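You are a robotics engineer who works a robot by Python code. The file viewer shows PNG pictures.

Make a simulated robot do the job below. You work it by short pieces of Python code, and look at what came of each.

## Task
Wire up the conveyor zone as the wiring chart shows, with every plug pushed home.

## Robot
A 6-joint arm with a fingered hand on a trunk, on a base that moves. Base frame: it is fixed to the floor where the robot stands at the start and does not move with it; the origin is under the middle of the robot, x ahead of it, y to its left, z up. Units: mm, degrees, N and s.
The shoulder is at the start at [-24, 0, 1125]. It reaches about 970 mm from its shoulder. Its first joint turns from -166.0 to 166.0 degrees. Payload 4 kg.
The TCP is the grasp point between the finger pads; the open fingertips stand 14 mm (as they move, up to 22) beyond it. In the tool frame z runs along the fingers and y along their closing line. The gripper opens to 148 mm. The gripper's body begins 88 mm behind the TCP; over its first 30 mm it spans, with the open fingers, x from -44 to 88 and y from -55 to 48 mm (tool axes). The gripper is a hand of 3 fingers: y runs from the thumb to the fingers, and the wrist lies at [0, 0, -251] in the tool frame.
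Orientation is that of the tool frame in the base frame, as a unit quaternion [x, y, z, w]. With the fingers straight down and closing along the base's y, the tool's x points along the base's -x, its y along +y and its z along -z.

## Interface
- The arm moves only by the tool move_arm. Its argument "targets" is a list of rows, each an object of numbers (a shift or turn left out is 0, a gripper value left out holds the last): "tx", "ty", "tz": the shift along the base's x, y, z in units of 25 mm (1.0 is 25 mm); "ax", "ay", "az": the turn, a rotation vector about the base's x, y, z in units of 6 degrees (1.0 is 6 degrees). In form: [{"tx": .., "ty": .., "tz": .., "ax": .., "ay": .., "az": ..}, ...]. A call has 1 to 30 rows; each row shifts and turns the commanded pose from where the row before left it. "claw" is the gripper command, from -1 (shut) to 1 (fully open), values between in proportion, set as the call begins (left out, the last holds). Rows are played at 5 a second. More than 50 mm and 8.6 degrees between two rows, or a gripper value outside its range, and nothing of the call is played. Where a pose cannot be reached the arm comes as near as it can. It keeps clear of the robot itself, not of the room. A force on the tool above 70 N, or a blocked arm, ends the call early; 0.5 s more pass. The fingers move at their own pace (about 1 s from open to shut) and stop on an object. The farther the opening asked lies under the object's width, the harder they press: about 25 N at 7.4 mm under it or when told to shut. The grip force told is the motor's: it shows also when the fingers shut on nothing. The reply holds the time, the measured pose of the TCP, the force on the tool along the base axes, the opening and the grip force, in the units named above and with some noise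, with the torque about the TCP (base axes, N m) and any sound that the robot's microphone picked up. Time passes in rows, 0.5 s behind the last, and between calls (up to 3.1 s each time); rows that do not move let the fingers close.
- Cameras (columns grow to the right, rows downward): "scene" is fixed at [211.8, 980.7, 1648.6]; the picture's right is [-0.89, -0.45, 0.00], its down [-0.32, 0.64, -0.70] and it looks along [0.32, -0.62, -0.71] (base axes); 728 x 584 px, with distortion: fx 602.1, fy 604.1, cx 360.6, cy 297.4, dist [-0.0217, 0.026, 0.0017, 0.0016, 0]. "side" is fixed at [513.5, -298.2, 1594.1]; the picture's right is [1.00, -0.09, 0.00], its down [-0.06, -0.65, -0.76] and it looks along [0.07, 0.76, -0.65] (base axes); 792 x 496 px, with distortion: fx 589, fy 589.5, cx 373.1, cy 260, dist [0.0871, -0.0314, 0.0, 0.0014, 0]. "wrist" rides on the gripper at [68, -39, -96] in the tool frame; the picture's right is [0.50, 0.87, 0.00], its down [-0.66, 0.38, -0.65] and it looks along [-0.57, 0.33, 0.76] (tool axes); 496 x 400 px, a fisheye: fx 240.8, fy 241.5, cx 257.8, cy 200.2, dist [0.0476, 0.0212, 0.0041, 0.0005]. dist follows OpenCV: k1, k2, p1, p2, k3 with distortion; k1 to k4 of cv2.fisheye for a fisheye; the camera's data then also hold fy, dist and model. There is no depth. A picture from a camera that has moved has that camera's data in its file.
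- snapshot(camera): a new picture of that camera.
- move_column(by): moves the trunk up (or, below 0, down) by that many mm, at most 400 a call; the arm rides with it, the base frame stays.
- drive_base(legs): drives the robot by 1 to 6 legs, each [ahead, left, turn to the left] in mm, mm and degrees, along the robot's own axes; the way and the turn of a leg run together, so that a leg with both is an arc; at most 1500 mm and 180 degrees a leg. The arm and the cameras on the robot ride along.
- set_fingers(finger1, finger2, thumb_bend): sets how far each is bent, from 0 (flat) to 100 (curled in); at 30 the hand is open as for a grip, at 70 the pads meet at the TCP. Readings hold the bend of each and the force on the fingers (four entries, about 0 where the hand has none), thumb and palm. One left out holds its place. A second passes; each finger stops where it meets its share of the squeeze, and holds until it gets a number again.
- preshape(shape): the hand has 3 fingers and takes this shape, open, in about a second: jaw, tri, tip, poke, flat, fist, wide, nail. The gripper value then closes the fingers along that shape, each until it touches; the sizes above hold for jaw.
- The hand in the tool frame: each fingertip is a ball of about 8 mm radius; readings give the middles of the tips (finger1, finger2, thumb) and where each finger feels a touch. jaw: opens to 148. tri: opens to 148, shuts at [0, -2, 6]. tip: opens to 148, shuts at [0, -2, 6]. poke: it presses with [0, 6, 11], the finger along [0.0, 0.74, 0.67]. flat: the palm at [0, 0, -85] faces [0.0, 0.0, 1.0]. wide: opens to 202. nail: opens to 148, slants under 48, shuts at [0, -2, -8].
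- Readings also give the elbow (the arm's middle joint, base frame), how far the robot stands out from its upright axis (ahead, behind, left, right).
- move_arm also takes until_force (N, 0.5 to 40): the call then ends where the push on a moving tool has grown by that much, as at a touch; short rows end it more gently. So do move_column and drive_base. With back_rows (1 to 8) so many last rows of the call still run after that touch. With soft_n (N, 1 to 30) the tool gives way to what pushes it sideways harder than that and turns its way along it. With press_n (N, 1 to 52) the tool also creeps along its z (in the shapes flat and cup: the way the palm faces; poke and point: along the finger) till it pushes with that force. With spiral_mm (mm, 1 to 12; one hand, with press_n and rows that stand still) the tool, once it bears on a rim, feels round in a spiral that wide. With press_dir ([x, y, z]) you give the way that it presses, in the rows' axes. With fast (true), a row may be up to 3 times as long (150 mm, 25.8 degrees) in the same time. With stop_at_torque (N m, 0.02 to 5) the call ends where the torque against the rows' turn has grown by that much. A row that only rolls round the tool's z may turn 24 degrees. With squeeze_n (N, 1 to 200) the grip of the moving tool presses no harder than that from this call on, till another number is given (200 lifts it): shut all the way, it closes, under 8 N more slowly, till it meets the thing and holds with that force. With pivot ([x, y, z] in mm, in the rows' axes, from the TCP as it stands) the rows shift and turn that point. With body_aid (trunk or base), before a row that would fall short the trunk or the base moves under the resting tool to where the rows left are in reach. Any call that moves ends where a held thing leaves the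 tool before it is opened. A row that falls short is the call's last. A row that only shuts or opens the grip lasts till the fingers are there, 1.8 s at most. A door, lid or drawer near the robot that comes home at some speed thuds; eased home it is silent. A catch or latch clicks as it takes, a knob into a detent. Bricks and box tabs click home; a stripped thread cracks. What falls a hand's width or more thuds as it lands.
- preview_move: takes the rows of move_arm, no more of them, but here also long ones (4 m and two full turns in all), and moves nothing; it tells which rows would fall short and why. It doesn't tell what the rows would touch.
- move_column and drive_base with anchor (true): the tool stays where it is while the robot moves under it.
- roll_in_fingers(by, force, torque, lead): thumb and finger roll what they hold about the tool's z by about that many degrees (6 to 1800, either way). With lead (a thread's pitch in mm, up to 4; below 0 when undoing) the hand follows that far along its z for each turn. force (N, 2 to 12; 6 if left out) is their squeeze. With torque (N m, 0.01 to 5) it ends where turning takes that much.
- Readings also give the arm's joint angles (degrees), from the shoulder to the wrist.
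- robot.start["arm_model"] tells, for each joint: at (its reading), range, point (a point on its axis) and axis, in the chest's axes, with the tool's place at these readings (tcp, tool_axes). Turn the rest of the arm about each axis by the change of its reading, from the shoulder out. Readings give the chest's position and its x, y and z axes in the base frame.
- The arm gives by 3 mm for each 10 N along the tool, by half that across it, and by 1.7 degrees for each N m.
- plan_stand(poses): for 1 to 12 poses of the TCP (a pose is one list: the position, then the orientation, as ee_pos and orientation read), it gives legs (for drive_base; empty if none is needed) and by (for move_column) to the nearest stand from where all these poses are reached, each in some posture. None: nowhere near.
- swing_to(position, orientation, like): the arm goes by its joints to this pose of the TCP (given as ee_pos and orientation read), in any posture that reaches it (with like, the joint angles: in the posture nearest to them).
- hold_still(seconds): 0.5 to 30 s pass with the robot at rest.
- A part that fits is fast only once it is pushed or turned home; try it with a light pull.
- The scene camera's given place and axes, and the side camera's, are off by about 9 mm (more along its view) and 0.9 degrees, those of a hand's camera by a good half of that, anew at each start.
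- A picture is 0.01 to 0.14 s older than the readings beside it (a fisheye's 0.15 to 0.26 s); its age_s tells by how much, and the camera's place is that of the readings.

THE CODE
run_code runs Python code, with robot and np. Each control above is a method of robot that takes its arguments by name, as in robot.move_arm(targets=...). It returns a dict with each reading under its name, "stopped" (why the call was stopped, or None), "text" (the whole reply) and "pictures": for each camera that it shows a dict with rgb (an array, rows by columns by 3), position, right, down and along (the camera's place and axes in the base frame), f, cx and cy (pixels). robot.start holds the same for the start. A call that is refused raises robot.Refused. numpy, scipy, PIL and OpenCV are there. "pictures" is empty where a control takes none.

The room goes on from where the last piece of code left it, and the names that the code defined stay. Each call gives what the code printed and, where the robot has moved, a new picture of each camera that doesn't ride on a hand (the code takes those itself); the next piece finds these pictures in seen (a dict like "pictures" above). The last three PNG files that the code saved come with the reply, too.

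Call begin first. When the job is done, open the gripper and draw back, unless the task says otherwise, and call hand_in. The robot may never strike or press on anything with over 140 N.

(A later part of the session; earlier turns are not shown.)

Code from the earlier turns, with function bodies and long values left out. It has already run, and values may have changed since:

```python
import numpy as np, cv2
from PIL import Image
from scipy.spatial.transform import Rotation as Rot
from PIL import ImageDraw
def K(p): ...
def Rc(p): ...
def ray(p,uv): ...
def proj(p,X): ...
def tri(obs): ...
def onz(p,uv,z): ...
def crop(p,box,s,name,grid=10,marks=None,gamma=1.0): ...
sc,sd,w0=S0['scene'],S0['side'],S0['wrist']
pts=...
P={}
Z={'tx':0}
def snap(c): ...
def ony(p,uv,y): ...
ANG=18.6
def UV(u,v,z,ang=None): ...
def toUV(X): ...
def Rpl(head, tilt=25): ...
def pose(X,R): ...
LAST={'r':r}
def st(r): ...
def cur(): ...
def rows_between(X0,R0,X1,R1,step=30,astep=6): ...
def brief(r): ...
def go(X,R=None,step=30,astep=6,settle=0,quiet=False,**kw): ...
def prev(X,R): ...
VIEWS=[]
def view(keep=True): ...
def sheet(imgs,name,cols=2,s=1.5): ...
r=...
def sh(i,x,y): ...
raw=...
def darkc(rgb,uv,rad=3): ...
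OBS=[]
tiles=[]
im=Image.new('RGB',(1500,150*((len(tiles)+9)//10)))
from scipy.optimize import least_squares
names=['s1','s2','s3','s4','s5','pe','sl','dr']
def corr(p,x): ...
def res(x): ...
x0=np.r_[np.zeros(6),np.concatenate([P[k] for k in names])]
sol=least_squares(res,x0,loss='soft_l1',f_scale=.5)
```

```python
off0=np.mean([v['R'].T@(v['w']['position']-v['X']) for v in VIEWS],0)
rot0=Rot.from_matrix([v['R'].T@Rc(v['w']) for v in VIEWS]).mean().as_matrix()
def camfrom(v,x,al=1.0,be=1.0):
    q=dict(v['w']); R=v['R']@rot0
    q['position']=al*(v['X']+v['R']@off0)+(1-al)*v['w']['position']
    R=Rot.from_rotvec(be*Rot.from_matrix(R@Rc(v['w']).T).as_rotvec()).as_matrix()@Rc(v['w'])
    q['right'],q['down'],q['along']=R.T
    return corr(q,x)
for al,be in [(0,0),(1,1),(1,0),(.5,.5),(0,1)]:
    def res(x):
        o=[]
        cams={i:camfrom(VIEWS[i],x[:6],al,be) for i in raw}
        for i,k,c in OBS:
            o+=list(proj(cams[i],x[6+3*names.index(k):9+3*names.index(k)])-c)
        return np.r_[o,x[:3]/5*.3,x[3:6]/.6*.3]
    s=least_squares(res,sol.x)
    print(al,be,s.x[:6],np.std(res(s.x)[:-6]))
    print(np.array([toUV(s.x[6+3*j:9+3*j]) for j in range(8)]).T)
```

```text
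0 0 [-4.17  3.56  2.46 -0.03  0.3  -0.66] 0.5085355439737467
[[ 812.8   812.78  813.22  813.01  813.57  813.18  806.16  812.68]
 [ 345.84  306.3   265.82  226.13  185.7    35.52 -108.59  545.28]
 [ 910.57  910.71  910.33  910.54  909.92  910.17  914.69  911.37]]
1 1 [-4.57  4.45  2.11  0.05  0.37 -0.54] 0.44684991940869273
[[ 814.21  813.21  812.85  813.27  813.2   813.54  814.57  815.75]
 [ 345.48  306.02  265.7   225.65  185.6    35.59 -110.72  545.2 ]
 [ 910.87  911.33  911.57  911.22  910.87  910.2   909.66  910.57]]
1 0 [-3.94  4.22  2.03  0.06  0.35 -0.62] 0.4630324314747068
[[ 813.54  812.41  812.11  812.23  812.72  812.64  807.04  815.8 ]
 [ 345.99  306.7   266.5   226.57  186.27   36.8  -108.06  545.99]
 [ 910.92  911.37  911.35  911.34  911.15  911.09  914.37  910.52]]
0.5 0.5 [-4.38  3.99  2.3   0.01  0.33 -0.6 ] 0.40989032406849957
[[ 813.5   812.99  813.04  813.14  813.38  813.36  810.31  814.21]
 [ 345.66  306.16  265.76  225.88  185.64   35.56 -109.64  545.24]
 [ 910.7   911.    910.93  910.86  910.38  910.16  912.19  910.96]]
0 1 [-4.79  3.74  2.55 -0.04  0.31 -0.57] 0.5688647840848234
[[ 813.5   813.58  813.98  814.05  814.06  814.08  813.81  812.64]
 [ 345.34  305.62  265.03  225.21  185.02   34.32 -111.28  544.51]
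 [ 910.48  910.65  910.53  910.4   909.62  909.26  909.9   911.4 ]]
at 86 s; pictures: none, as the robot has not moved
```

```python
HE=np.array([-4.4,4.1,2.25,0.02,0.34,-0.58])
def cam(v): return camfrom(v,HE,.6,.6)
SOCK={'s1':345.7,'s2':305.7,'s3':265.7,'s4':225.7,'s5':185.7,'pe':35.6,'sl':-110.6,'dr':545.2}
SOCK={k:np.array([813.4,v,910.8]) for k,v in SOCK.items()}
def rect(p,u0,u1,v0,v1,z,s=2):
    # top view: up = +u, left = +v
    uu,vv=np.meshgrid(np.arange(u1,u0,-1/s),np.arange(v1,v0,-1/s),indexing='ij')
    a=np.radians(ANG); X=np.stack([uu*np.cos(a)-vv*np.sin(a),uu*np.sin(a)+vv*np.cos(a),np.full_like(uu,z)],-1)
    m=proj(p,X.reshape(-1,3)).reshape(*uu.shape,2).astype(np.float32)
    return cv2.remap(p['rgb'],m[...,0],m[...,1],cv2.INTER_CUBIC)
def rectim(p,u0,u1,v0,v1,z,s=2,grid=20,gamma=1):
    a=rect(p,u0,u1,v0,v1,z,s)
    if gamma!=1: a=(255*(a/255.)**gamma).astype(np.uint8)
    im=Image.fromarray(a); d=ImageDraw.Draw(im)
    for u in range(int(u0//grid+1)*grid,int(u1),grid):
        d.line([0,(u1-u)*s,6,(u1-u)*s],fill='white'); d.text((8,(u1-u)*s-5),str(u),fill='cyan')
        for v in range(int(v0//grid+1)*grid,int(v1),grid): d.point([(v1-v)*s,(u1-u)*s],fill='white')
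    for v in range(int(v0//grid+1)*grid,int(v1),grid):
        d.line([(v1-v)*s,0,(v1-v)*s,6],fill='white'); d.text(((v1-v)*s-8,8),str(v),fill='cyan')
    return im
def hp(a):
    g=a.astype(np.float32).mean(2); return cv2.GaussianBlur(g,(0,0),1.5)-cv2.GaussianBlur(g,(0,0),8)
for pair in [(1,3),(2,12),(3,14),(9,12),(1,9),(2,3)]:
    sc_=[]
    zs=np.arange(850,872,1.)
    for z in zs:
        A=[hp(rect(cam(VIEWS[i]['w'] and VIEWS[i]),640,720,320,420,z)) for i in pair]
        sc_.append(np.corrcoef(A[0].ravel(),A[1].ravel())[0,1])
    print(pair,zs[np.argmax(sc_)],max(sc_))
def hcat(ims,name):
    im=Image.new('RGB',(sum(i.width for i in ims),max(i.height for i in ims))); x=0
    for i in ims: im.paste(i,(x,0)); x+=i.width
    if name: im.save(name)
    return im
hcat([rectim(cam(VIEWS[i]),660,800,20,150,868,5,10) for i in (4,7,3)],'a.png')
hcat([rectim(cam(VIEWS[i]),480,600,70,170,868,6,10) for i in (1,5,3)],'b.png')
```

```text
(1, 3) 850.0 0.8231357137371584
(2, 12) 861.0 0.2823495358881359
(3, 14) 861.0 0.8125144365659007
(9, 12) 860.0 0.111407886101096
(1, 9) 858.0 0.4076172850804056
(2, 3) 862.0 0.9005828667427016
at 86 s; pictures: a.png, b.png
```

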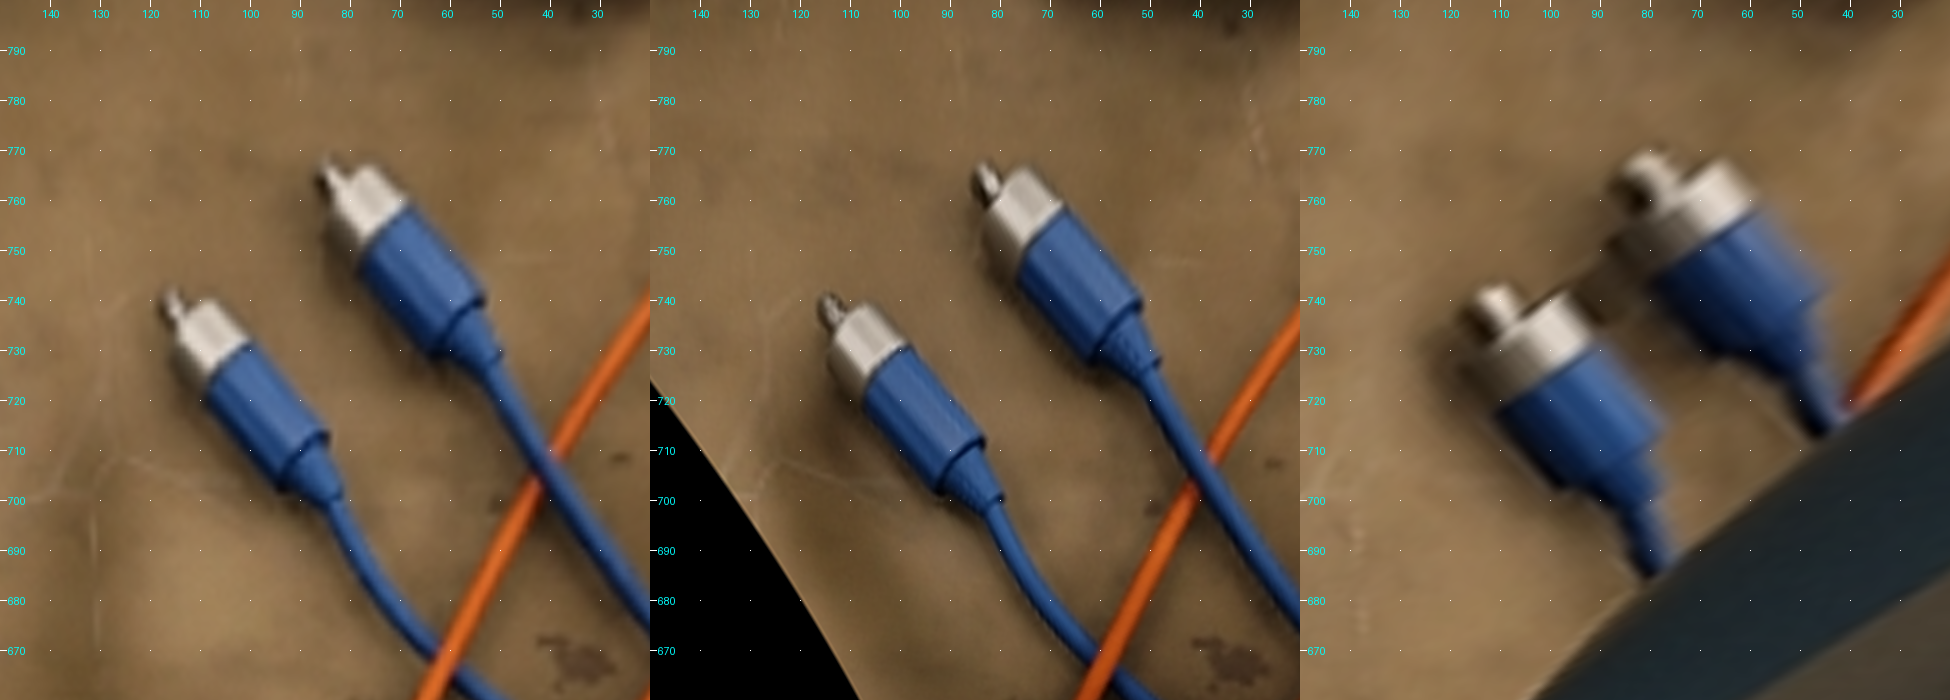

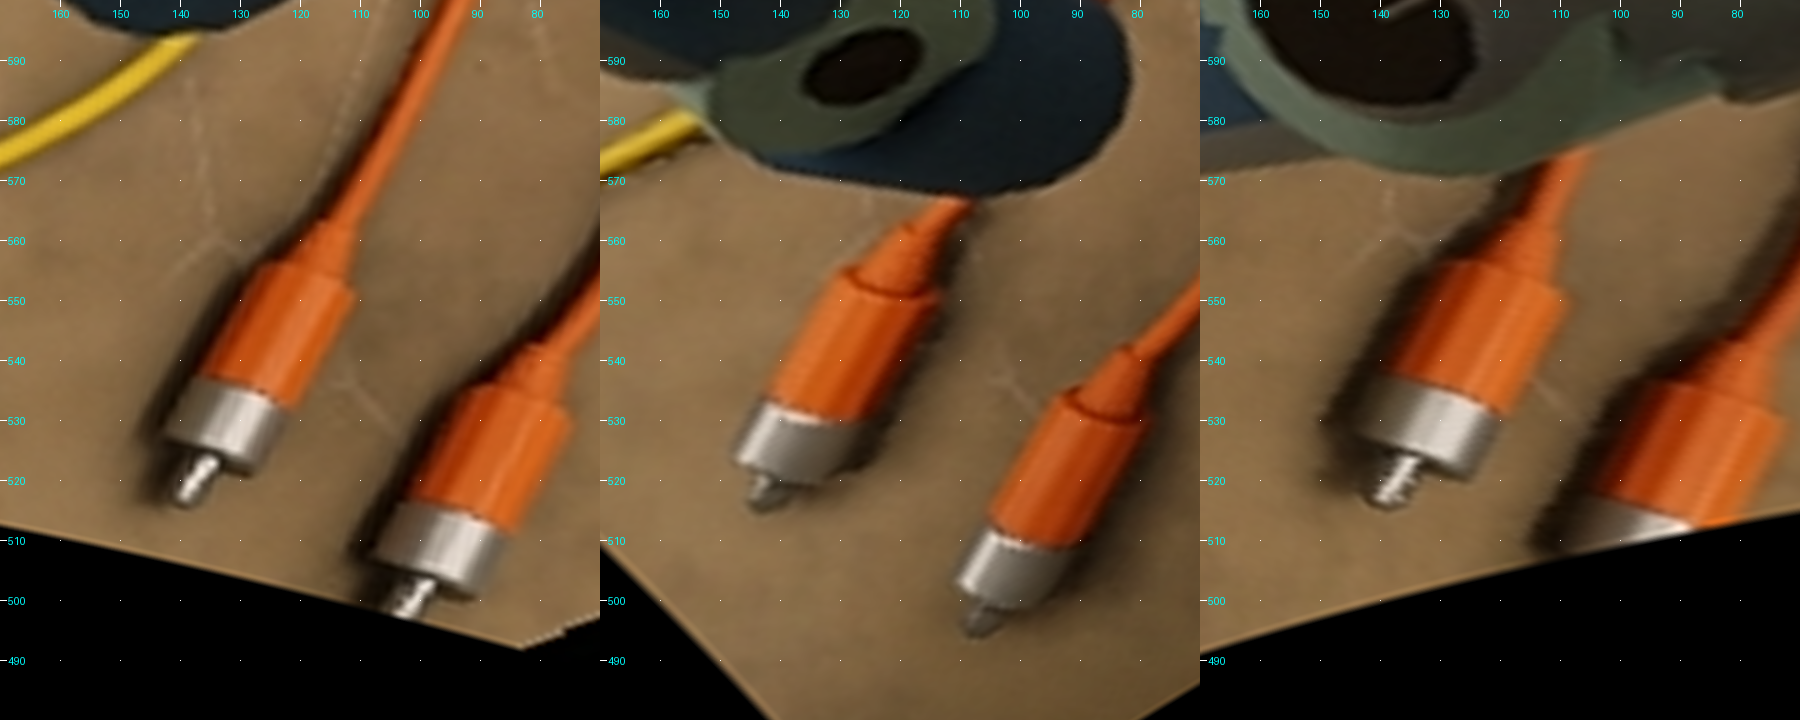

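```python
TZ=861.
PINCH=np.array([0,9,6.])
TILT=25
def at(uvz,hrel,tilt=TILT):
    R=Rpl(ANG+hrel,tilt); return UV(*uvz)-R@PINCH,R
def pinchpos():
    X,R=cur(); return toUV(X+R@PINCH)
r=go(UV(640,150,1080),Rpl(58,15))
r=st(robot.move_column(by=-80)); brief(r); print(r['stands out'],r['chest position'],r['trunk travel left (down, up)'])
r=st(robot.set_fingers(finger1=63,finger2=63,thumb_bend=100))
r=st(robot.hold_still(seconds=1.5)); print(r['bend'],r['fingertips'])
r=go(*at((743,65,910),40))
v=view(); c=cam(v)
ft=np.array(v['r']['fingertips']); print(ft)
marks=[proj(c,v['X']+v['R']@f) for f in ft]+[proj(c,UV(*p)) for p in [(767.5,85.5,868),(743,65,868),(734.5,58,868),(741.5,116,868)]]
crop(c,(100,20,420,320),4,'a.png',20,marks,.8)
```

```text
t 88.7 uvz [ 641.58  149.15 1079.6 ] F [-0.41 -0.28  0.3 ] J [18.0, 5.4, 0.0, 111.0, 19.8, 49.9, -69.6] stop None []
t 90.2 uvz [640.67 148.93 999.9 ] F [-0.16 -0.47 -0.3 ] J [17.9, 4.2, 0.0, 108.5, 20.6, 51.0, -69.5] stop None []
[524.0, 310.0, 338.0, 260.0] [59.6, 266.3, 1049.5] [-195.0, 122.0]
[63.0, 63.0, 100.0] [[18.9, 9.8, 6.7], [-19.2, 11.0, 6.9], [0.4, 27.2, -42.5]]
t 94.7 uvz [735.18  58.57 911.2 ] F [0.1 0.6 0.3] J [27.5, 26.4, 0.0, 93.0, 38.7, 47.9, -92.4] stop None []
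[[ 18.9   9.8   6.7]
 [-17.9  11.5   5.3]
 [ -0.7  28.3 -39.8]]
at 95 s; pictures: scene, side, a.png
```

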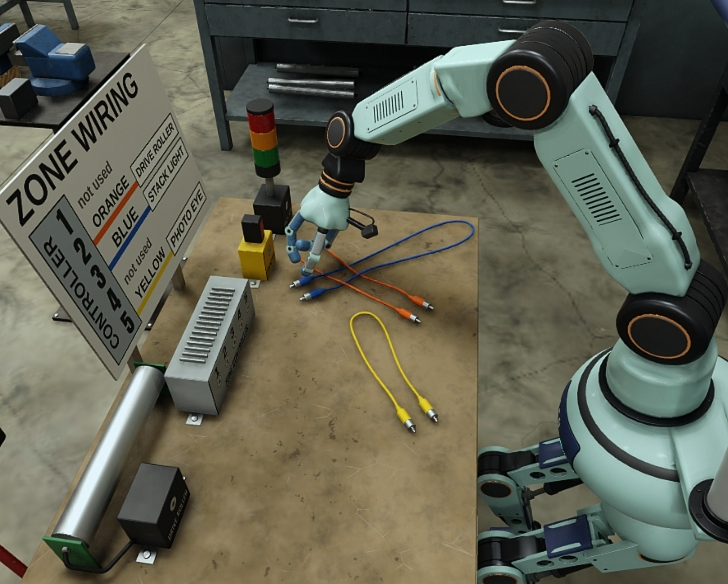

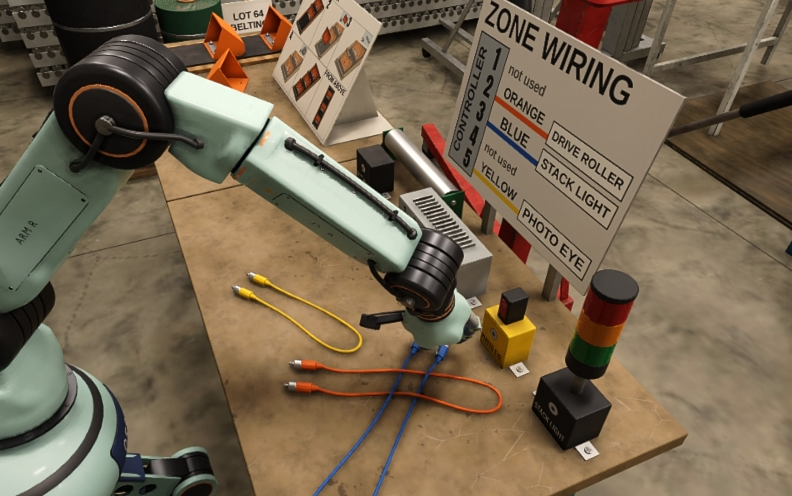

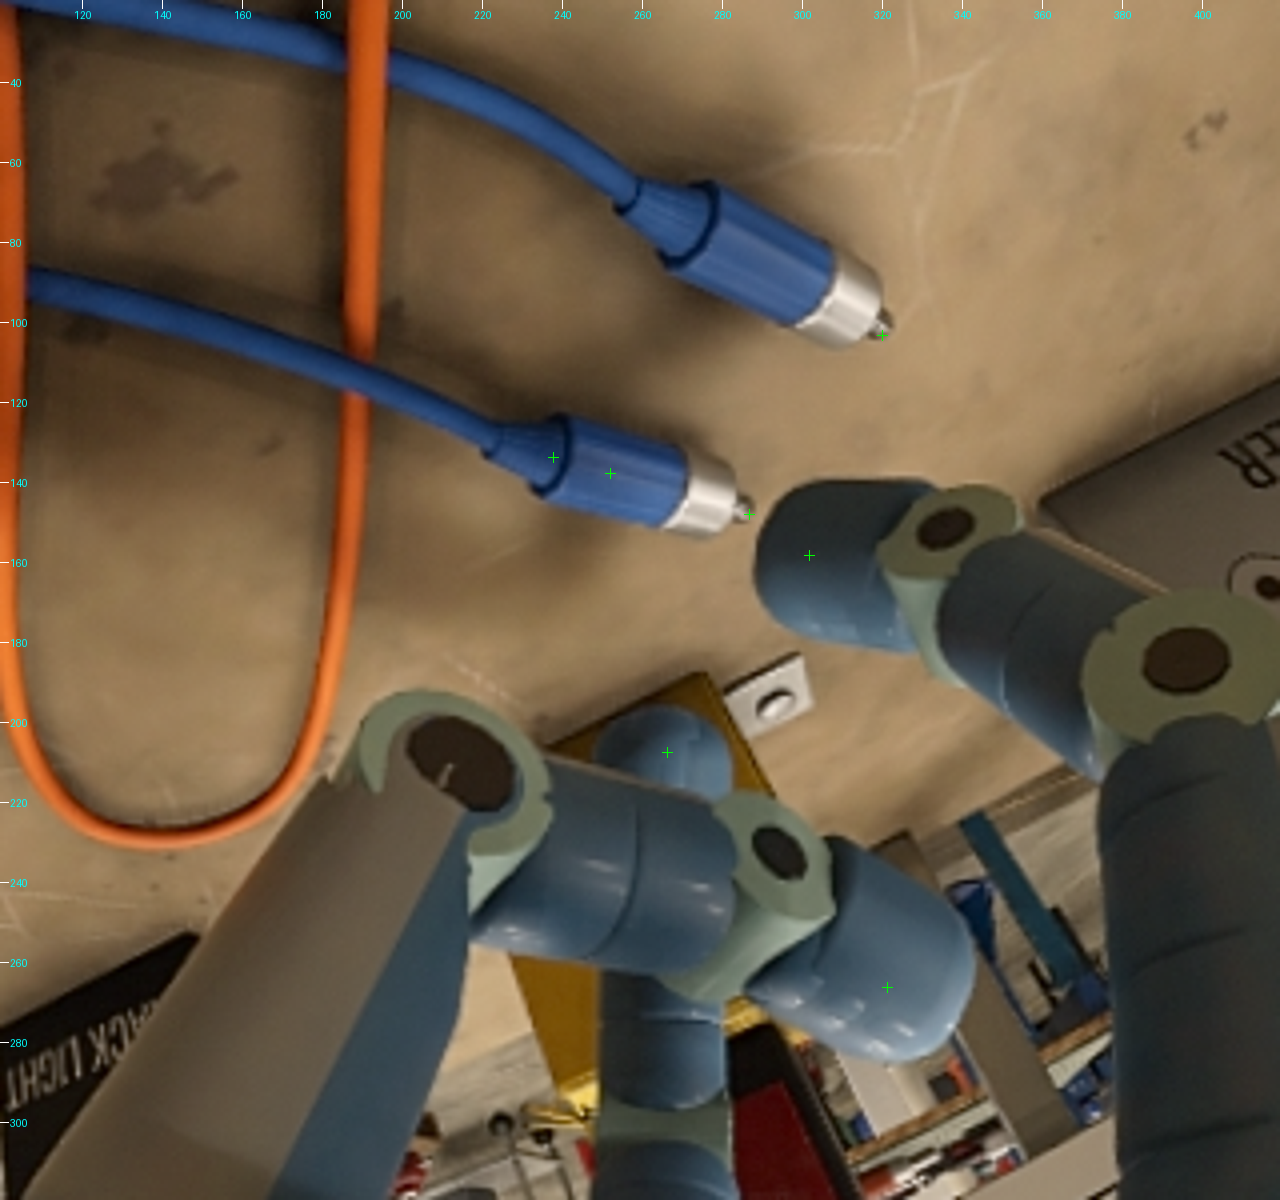

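```python
r=go(*at((743,65,880),40),step=10,settle=1)
X,R=cur()
r=go(X+[0,0,-16],step=1,until_force=3)
print(pinchpos(),r['fingertips'],r['finger forces']); print(r['text'])
v=view(); c=cam(v)
ft=np.array(v['r']['fingertips']); print([toUV(v['X']+v['R']@f) for f in ft], v['r']['mean force'])
crop(c,(180,100,380,280),6,'a.png',20,None,.8)
```

```text
t 96.4 uvz [736.32  57.55 883.4 ] F [-1.04  0.03  0.5 ] J [27.3, 29.0, 0.0, 93.9, 40.7, 45.3, -95.7] stop None []
t 99.4 uvz [735.37  57.55 871.2 ] F [ 0.38 -0.44 -0.2 ] J [27.2, 30.0, 0.0, 94.3, 41.7, 44.1, -97.0] stop stopped in row 13: the force on the tool changed by as much as was asked; the commanded pose now lies on the row's line, as far along as the tool got []
[743.54  64.45 869.56] [[17.3, 10.9, 6.2], [-18.7, 10.1, 6.4], [0.0, 27.3, -39.0]] [0.1, 0.5, 0.0, 0.1, 0.1, 0.0]
time_s: 99.4
ee_pos: [678.6, 289.1, 871.2]
orientation: [0.263, 0.94, 0.208, 0.058]
contact_force: [0.5, -0.3, -0.2]
torque: [0.01, 0.0, 0.01]
gripper_width: 35.8
gripper_force: 0.2
shape: fingers
bend: [63.0, 63.0, 99.0]
finger forces: [0.1, 0.5, 0.0, 0.1, 0.1, 0.0]
fingertips: [[17.3, 10.9, 6.2], [-18.7, 10.1, 6.4], [0.0, 27.3, -39.0]]
touch: [-, [-19.5, 5.3, 14.6], -]
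joint angles: [27.2, 30.0, 0.0, 94.3, 41.7, 44.1, -97.0]
elbow: [352.9, 258.7, 1308.9]
joints allow a turn about the tool's z of: [270.0, -70.0]
trunk travel left (down, up): [-195.0, 122.0]
robot x, y, heading: [123.3, 286.5, 18.2]
stands out: [578.0, 310.0, 338.0, 303.0]
chest position: [59.3, 266.3, 1049.4]
chest axes: [[0.934, 0.3082, -0.1808], [-0.3134, 0.9496, 0.0], [0.1717, 0.0567, 0.9835]]
stopped in row 13: the force on the tool changed by as much as was asked; the commanded pose now lies on the row's line, as far along as the tool got
[array([733.68,  78.96, 870.07]), array([756.42,  51.05, 869.49]), array([742.83,  63.03, 916.76])] [-0.19, 0.1, 0.79]
at 100 s; pictures: scene, side, a.png
```

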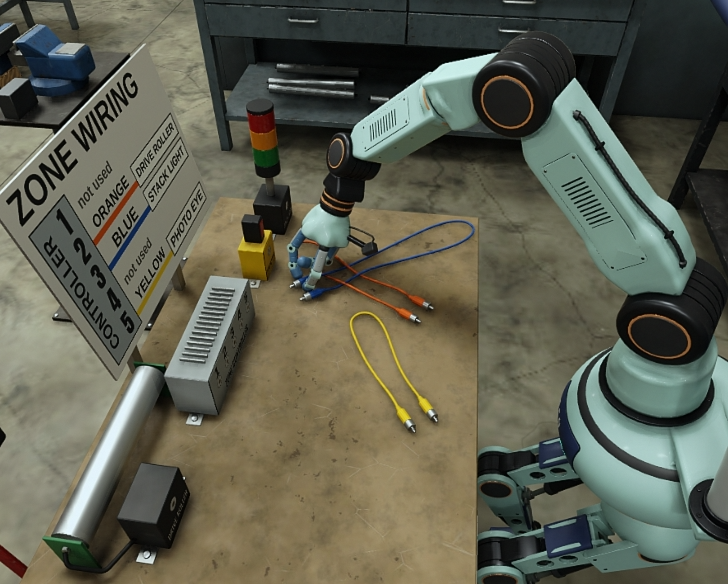

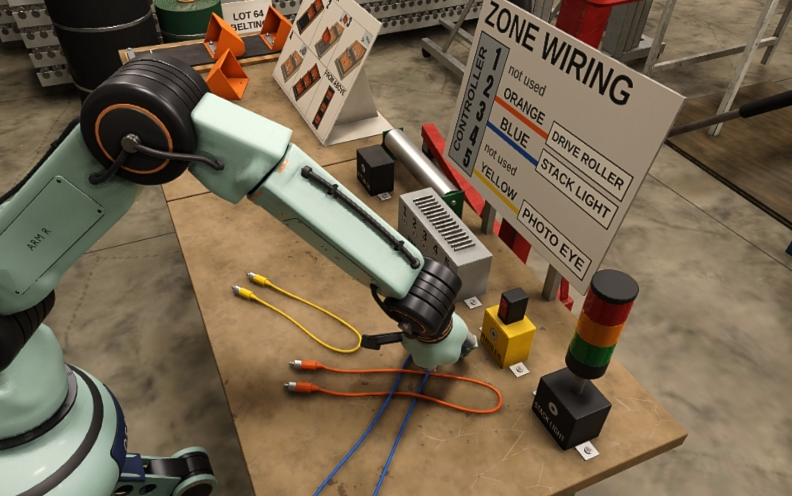

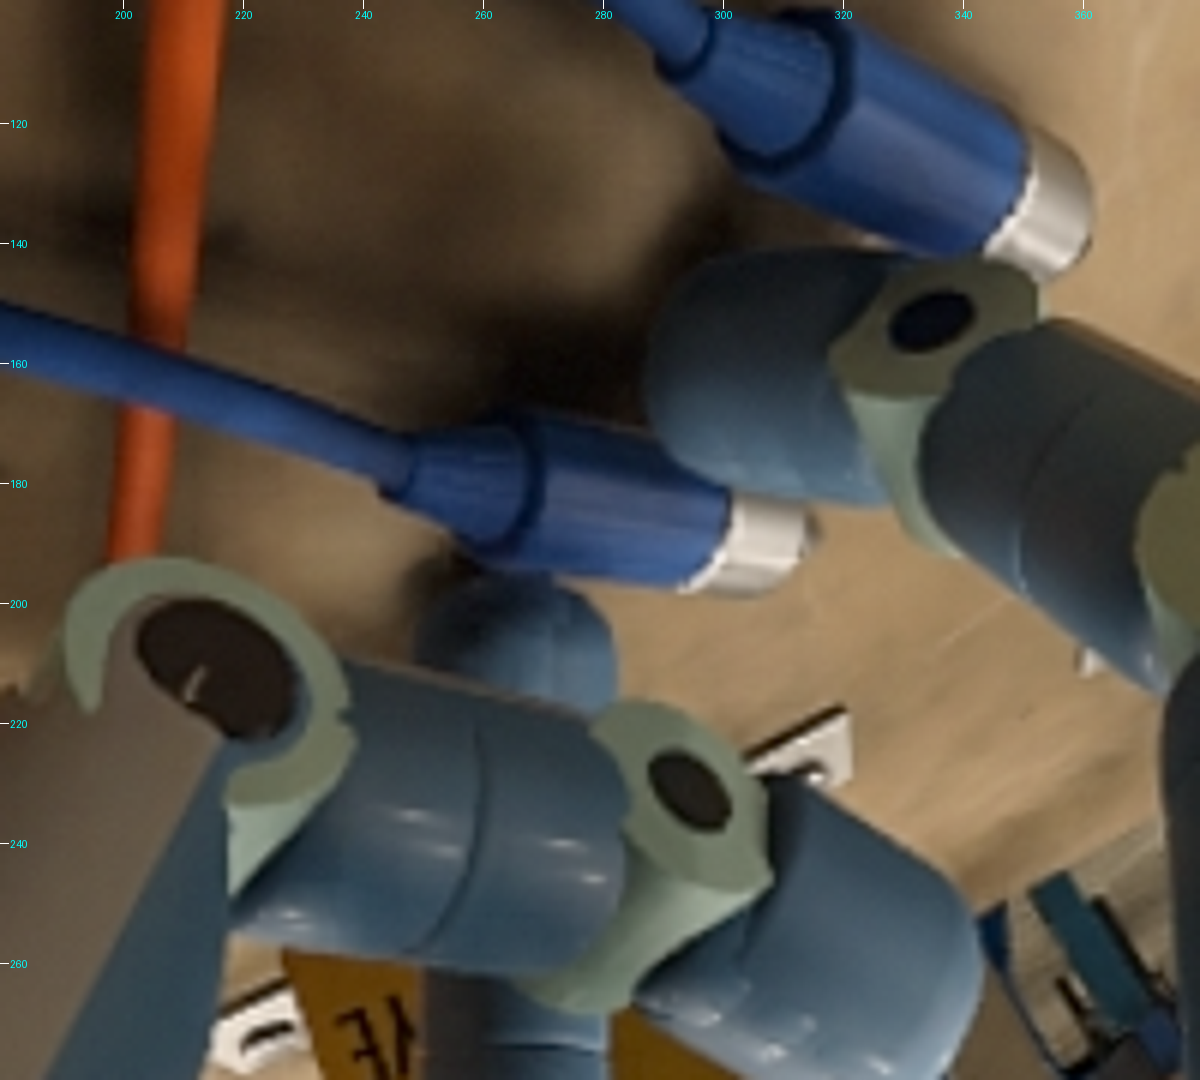

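```python
r=st(robot.set_fingers(finger1=70,finger2=70)); print(r['text'])
v=view(); c=cam(v); print(v['r']['text'])
crop(c,(180,100,380,280),6,'a.png',20,None,.8)
```

```text
time_s: 101.2
ee_pos: [678.8, 289.8, 876.0]
orientation: [0.263, 0.94, 0.21, 0.059]
contact_force: [0.4, 2.5, 10.5]
mean force: [0.16, 0.81, 7.32]
torque: [0.18, -0.03, 0.02]
gripper_width: 39.6
gripper_force: 9.3
shape: fingers
bend: [65.0, 65.0, 100.0]
finger forces: [11.2, 6.3, 0.1, 0.0, 0.1, 0.0]
fingertips: [[12.3, 7.1, 10.0], [-11.9, 5.6, 9.2], [-0.7, 27.5, -37.6]]
touch: [[12.5, 3.9, 15.8], [-7.5, 4.4, 13.2], -]
joint angles: [27.3, 29.6, 0.0, 94.2, 42.0, 44.5, -97.1]
elbow: [350.2, 256.5, 1308.5]
trunk travel left (down, up): [-195.0, 122.0]
robot x, y, heading: [123.3, 286.5, 18.2]
stands out: [569.0, 310.0, 338.0, 303.0]
chest position: [57.3, 265.4, 1049.1]
chest axes: [[0.9341, 0.3082, -0.1803], [-0.3134, 0.9496, -0.0003], [0.1711, 0.0568, 0.9836]]
time_s: 101.9
ee_pos: [678.5, 289.7, 876.1]
orientation: [0.263, 0.94, 0.211, 0.058]
contact_force: [-0.2, 1.9, 11.8]
mean force: [0.85, 1.66, 11.26]
torque: [0.18, 0.0, 0.05]
gripper_width: 39.6
gripper_force: 9.7
shape: fingers
bend: [65.0, 65.0, 100.0]
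finger forces: [12.7, 5.9, 0.0, 0.1, 0.0, 0.1]
fingertips: [[12.3, 7.1, 10.0], [-11.9, 5.6, 9.2], [-0.7, 27.5, -37.6]]
touch: [[11.7, 3.9, 16.1], [-6.8, 5.6, 10.6], -]
joint angles: [27.4, 29.6, 0.0, 94.2, 41.9, 44.6, -97.1]
elbow: [350.2, 256.5, 1308.5]
trunk travel left (down, up): [-195.0, 122.0]
robot x, y, heading: [123.3, 286.5, 18.2]
stands out: [569.0, 310.0, 338.0, 304.0]
chest position: [57.3, 265.4, 1049.1]
chest axes: [[0.9341, 0.3082, -0.1803], [-0.3134, 0.9496, -0.0003], [0.1711, 0.0568, 0.9836]]
at 103 s; pictures: scene, side, a.png
```

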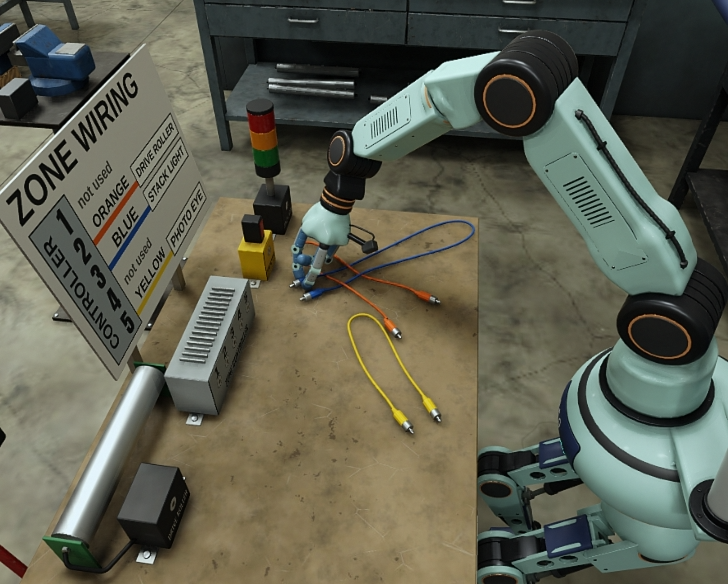

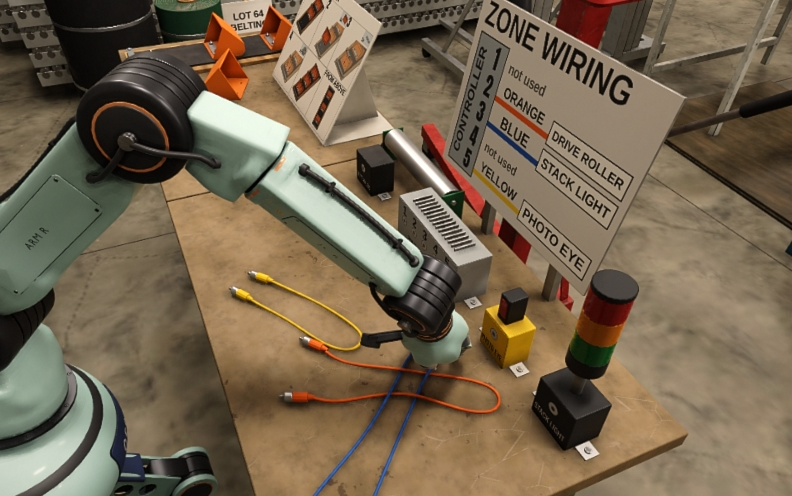

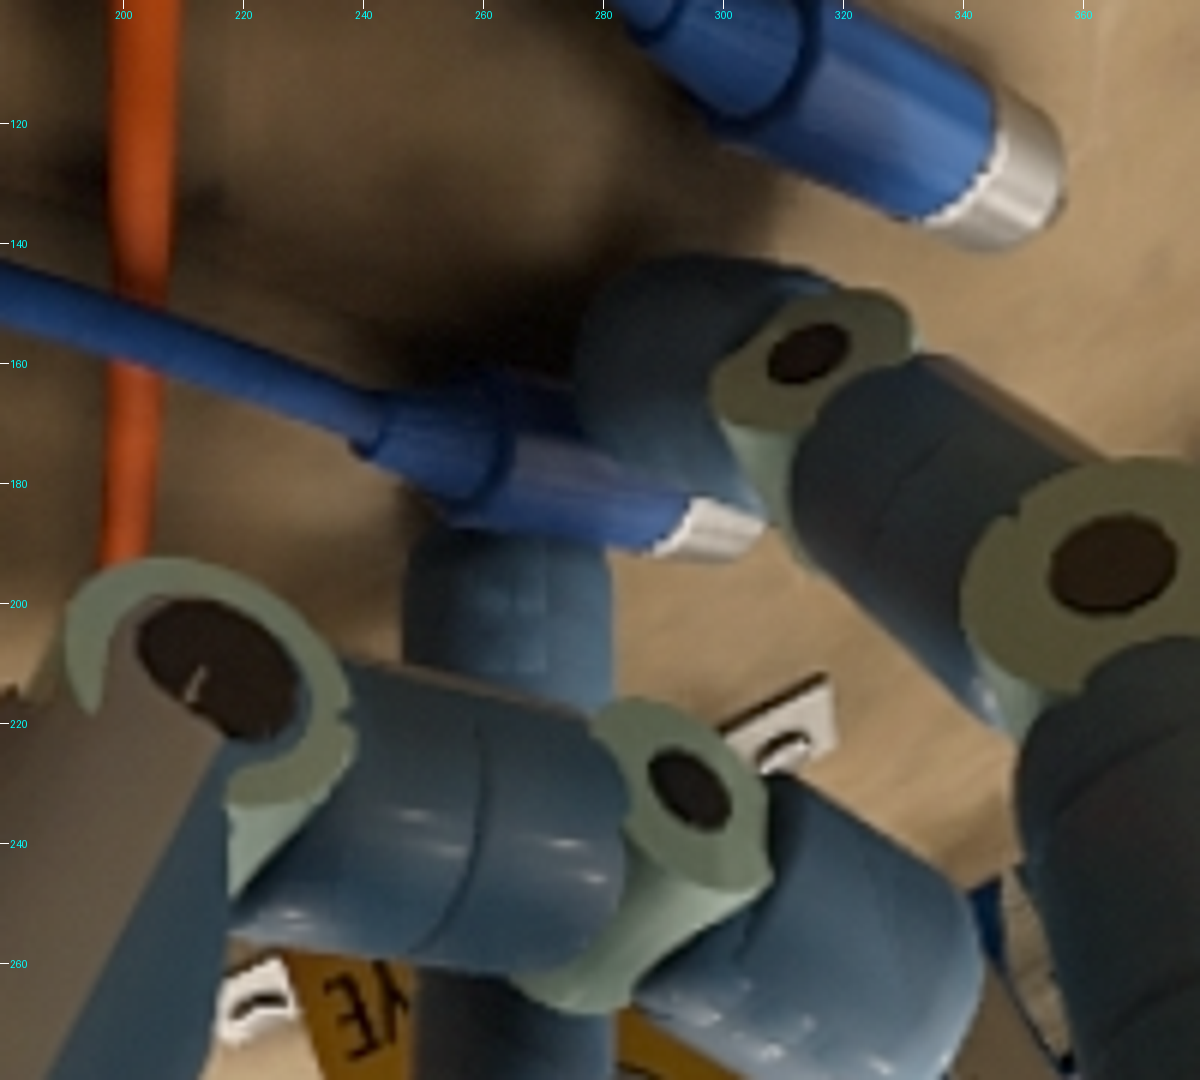

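```python
r=st(robot.move_arm(targets=[{'tz':0.1}]*8+[Z])); print(r['text'])
v=view(); c=cam(v); print(v['r']['fingertips'],v['r']['finger forces'])
crop(c,(180,100,380,280),6,'a.png',20,None,.8)
```

```text
time_s: 108.0
ee_pos: [677.6, 288.8, 891.5]
orientation: [0.262, 0.941, 0.207, 0.058]
contact_force: [0.1, 0.1, -0.5]
torque: [-0.03, 0.01, 0.0]
gripper_width: 41.5
gripper_force: 3.6
shape: fingers
bend: [65.0, 66.0, 100.0]
finger forces: [3.8, 3.8, 0.0, 0.1, 0.0, 0.1]
fingertips: [[13.3, 2.8, 9.7], [-10.5, 4.4, 8.6], [-0.7, 27.5, -37.6]]
touch: [[8.1, 3.6, 12.4], [-6.5, 4.1, 11.0], -]
joint angles: [27.4, 28.1, 0.0, 93.8, 40.1, 46.0, -94.9]
elbow: [344.0, 257.6, 1318.1]
joints allow a turn about the tool's z of: [260.0, -70.0]
trunk travel left (down, up): [-195.0, 122.0]
robot x, y, heading: [123.3, 286.5, 18.2]
stands out: [567.0, 310.0, 338.0, 303.0]
chest position: [57.8, 265.3, 1049.1]
chest axes: [[0.934, 0.3082, -0.1808], [-0.3134, 0.9496, 0.0], [0.1717, 0.0567, 0.9835]]
[[13.3, 2.8, 9.7], [-10.5, 4.4, 8.6], [-0.7, 27.5, -37.6]] [3.8, 3.8, 0.1, 0.0, 0.1, 0.1]
at 110 s; pictures: scene, side, a.png
```

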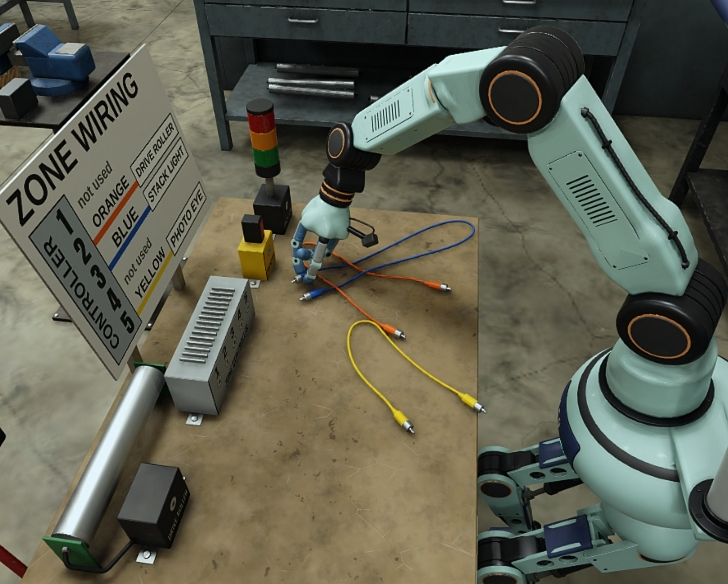

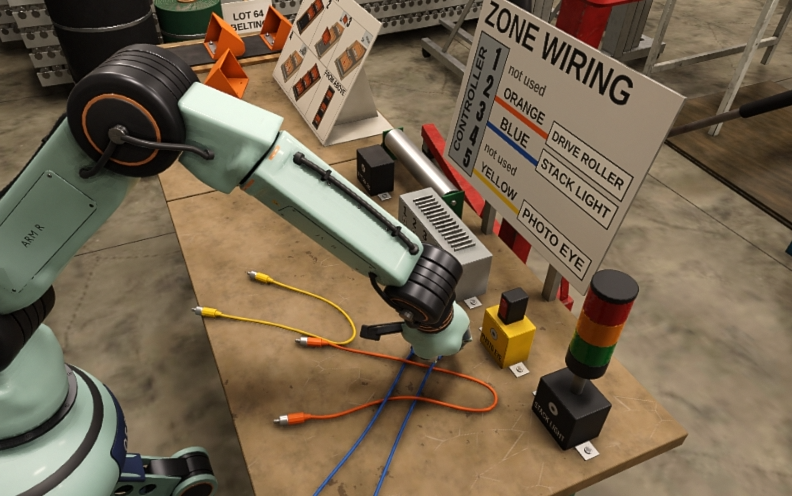

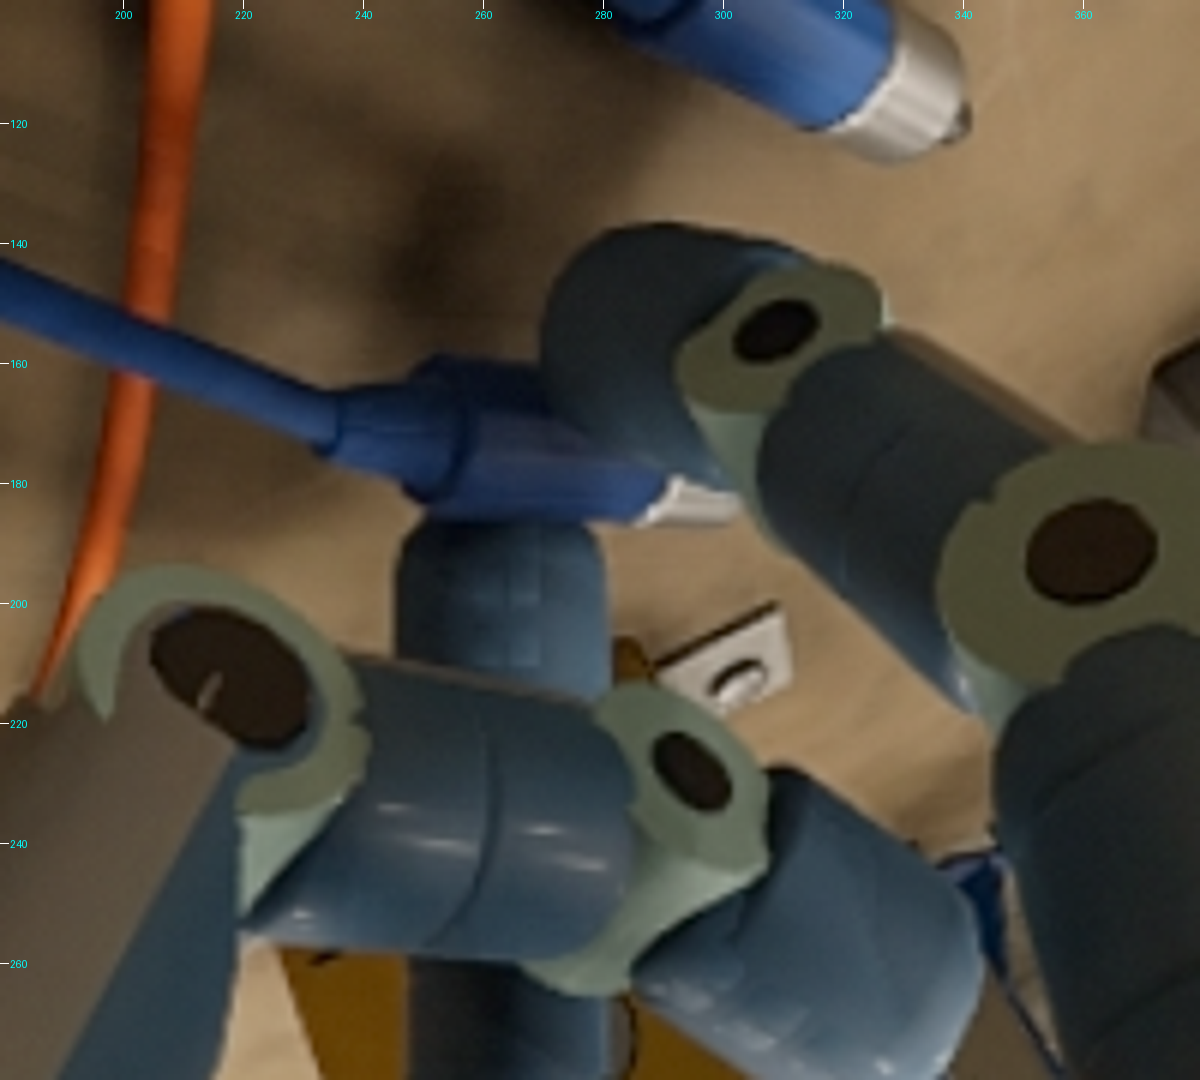

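```python
def cmask(rgb,col):
    h=cv2.cvtColor(rgb,cv2.COLOR_RGB2HSV).astype(int); H,S,V=h[...,0],h[...,1],h[...,2]
    if col=='y': return (H>=20)&(H<=34)&(S>150)&(V>70)
    if col=='o': return (H>=3)&(H<=13)&(S>170)&(V>70)
    if col=='b': return (H>=102)&(H<=118)&(S>125)&(V>35)
    if col=='m': return (S<70)&(V>70)
def detect(p,col,near,rad=45,z=868.3,hs=range(0,360,4)):
    u0,v0=near; m=rad+35
    a=rect(p,u0-m,u0+m,v0-m,v0+m,z,1); C=cmask(a,col).astype(np.float32); M=cmask(a,'m').astype(np.float32)
    du,dv=np.meshgrid(np.arange(30,-31,-1.),np.arange(30,-31,-1.),indexing='ij'); best=(-9,)
    for h in hs:
        f=du*np.cos(np.radians(h))+dv*np.sin(np.radians(h)); l=np.abs(-du*np.sin(np.radians(h))+dv*np.cos(np.radians(h)))
        body=(np.abs(f)<11)&(l<7.5); rel=(f<-11)&(f>-21)&(l<3.5); sl=(f>12)&(f<22)&(l<7.5); out=((np.abs(f)<11)&(l>9)&(l<14))|((f<-13)&(f>-22)&(l>6.5)&(l<12))
        T=(body*1.+rel-out*.7-sl*.7)/(body.sum()+rel.sum()); T2=sl/sl.sum()*.3
        s=cv2.matchTemplate(C,T.astype(np.float32),cv2.TM_CCORR)+cv2.matchTemplate(M,T2.astype(np.float32),cv2.TM_CCORR)
        i,j=np.unravel_index(np.argmax(s),s.shape)
        if s[i,j]>best[0]: best=(float(s[i,j]),u0+m-30-i,v0+m-30-j,h)
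    return best
# refine the fixed cameras on known points
known={k:UV(*SOCK[k]) for k in SOCK}
known.update({'b2':UV(767.5,85.5,868),'b1':UV(741.5,116,868),'o_near_tip':UV(515.5,140.5,868),'o_far_tip':UV(495,106,868),'y1':onz(cam(VIEWS[0]),sh(0,418,108),868),'y2':onz(cam(VIEWS[0]),sh(0,418,73),868)})
FIX={}
for nm,p,j in (('scene',sc,0),('side',sd,1)):
    f=lambda x: np.r_[np.concatenate([proj(corr(p,x),known[k])-np.array(pts[k][j]) for k in known]),x[:3]/9*.6,x[3:]/.9*.6]
    s=least_squares(f,np.zeros(6)); FIX[nm]=s.x; print(nm,s.x,np.std(s.fun[:-6]))
def fx(nm,p=None): return corr(p if p is not None else snap(nm),FIX[nm])
d0=detect(fx('scene',seen['scene']),'y',(435,320)); s1=fx('scene'); d1=detect(s1,'y',(435,320)); print(d0,d1)
crop(s1,(380,340,540,480),5,'a.png',20)
moving=np.hypot(d0[1]-d1[1],d0[2]-d1[2])>2.5
print('moving',moving)
if moving:
    r=st(robot.move_arm(targets=[{'tz':-0.3}]*2))
    r=st(robot.set_fingers(finger1=62,finger2=62))
    r=st(robot.move_arm(targets=[{'tz':1.5}]*2))
    r=st(robot.preshape(shape='jaw'))
    r=go(UV(440,315,930),Rpl(ANG+55,0),step=48,astep=8,claw=-0.25)
    v=view(); c=cam(v); d=detect(c,'y',(430,315),40); print(d)
    hcat([rectim(c,360,520,240,400,868,4,20),Image.fromarray(c['rgb'])],'b.png')
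    if d[0]>0.8 and d[1]>420 and 110<d[3]<190:
        h=np.radians(d[3]); R=Rpl(ANG+d[3]-90,0)
        X=UV(d[1]+5*np.cos(h),d[2]+5*np.sin(h),877)-R@np.array([0,-4,0.])
        r=go(X+[0,0,25],R,step=30,astep=8); r=go(X,R,step=10)
        r=st(robot.move_arm(targets=[Z]*4,claw=-1)); print(r['text'])
```

```text
scene [ 9.6   3.41 -9.56  0.56 -0.77  0.95] 0.6884462848307028
side [ 9.12  1.11  3.45 -0.5  -0.16 -0.05] 0.40188642299224053
(1.1682956218719482, np.int64(430), np.int64(299), 152) (1.1589791774749756, np.int64(431), np.int64(298), 152)
moving False
at 113 s; pictures: a.png
```

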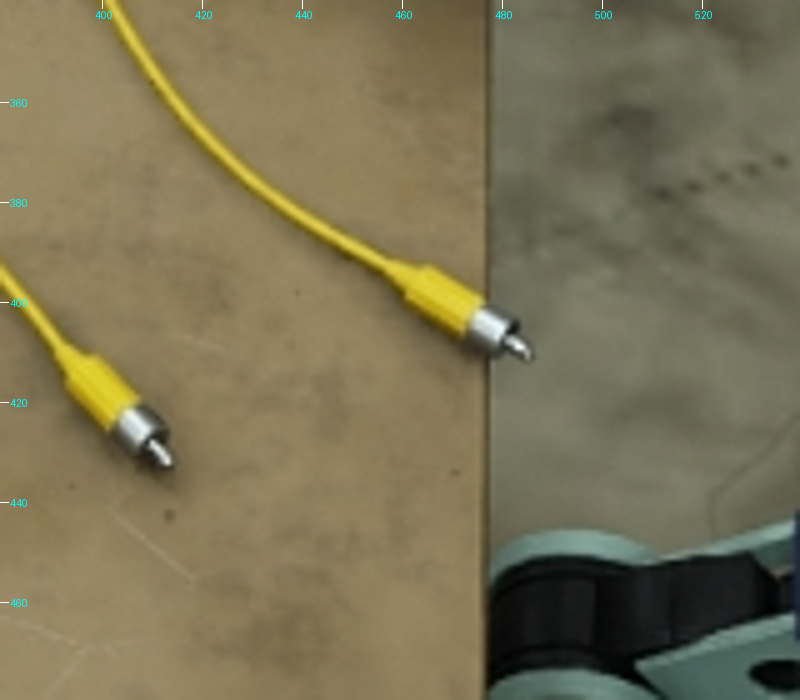

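```python
tiles=[]
for n in (73,77):
    r=st(robot.set_fingers(finger1=n,finger2=n)); r=st(robot.hold_still(seconds=0.5))
    print(n,r['bend'],r['fingertips'],r['finger forces'],r.get('touch'),r['stopped'])
    v=view(); tiles.append(crop(cam(v),(200,120,360,260),5,None,20,None,.7))
    if min(r['finger forces'][:2])>8 or min(r['finger forces'][:2])<1: break
hcat(tiles,'a.png')
```

```text
73 [65.0, 66.0, 100.0] [[12.7, 4.9, 9.4], [-11.8, 4.8, 8.2], [0.3, 28.4, -39.0]] [3.4, 3.5, 0.0, 0.1, 0.0, 0.1] [[6.9, 3.9, 11.2], [-6.2, 3.4, 9.8], None] None
77 [66.0, 68.0, 100.0] [[12.5, 3.5, 8.1], [-11.1, 2.6, 7.2], [-0.4, 27.7, -40.8]] [5.8, 6.3, 0.0, 0.1, 0.0, 0.0] [[7.8, 2.3, 10.2], [-4.9, 3.0, 8.4], None] None
at 121 s; pictures: scene, side, a.png
```

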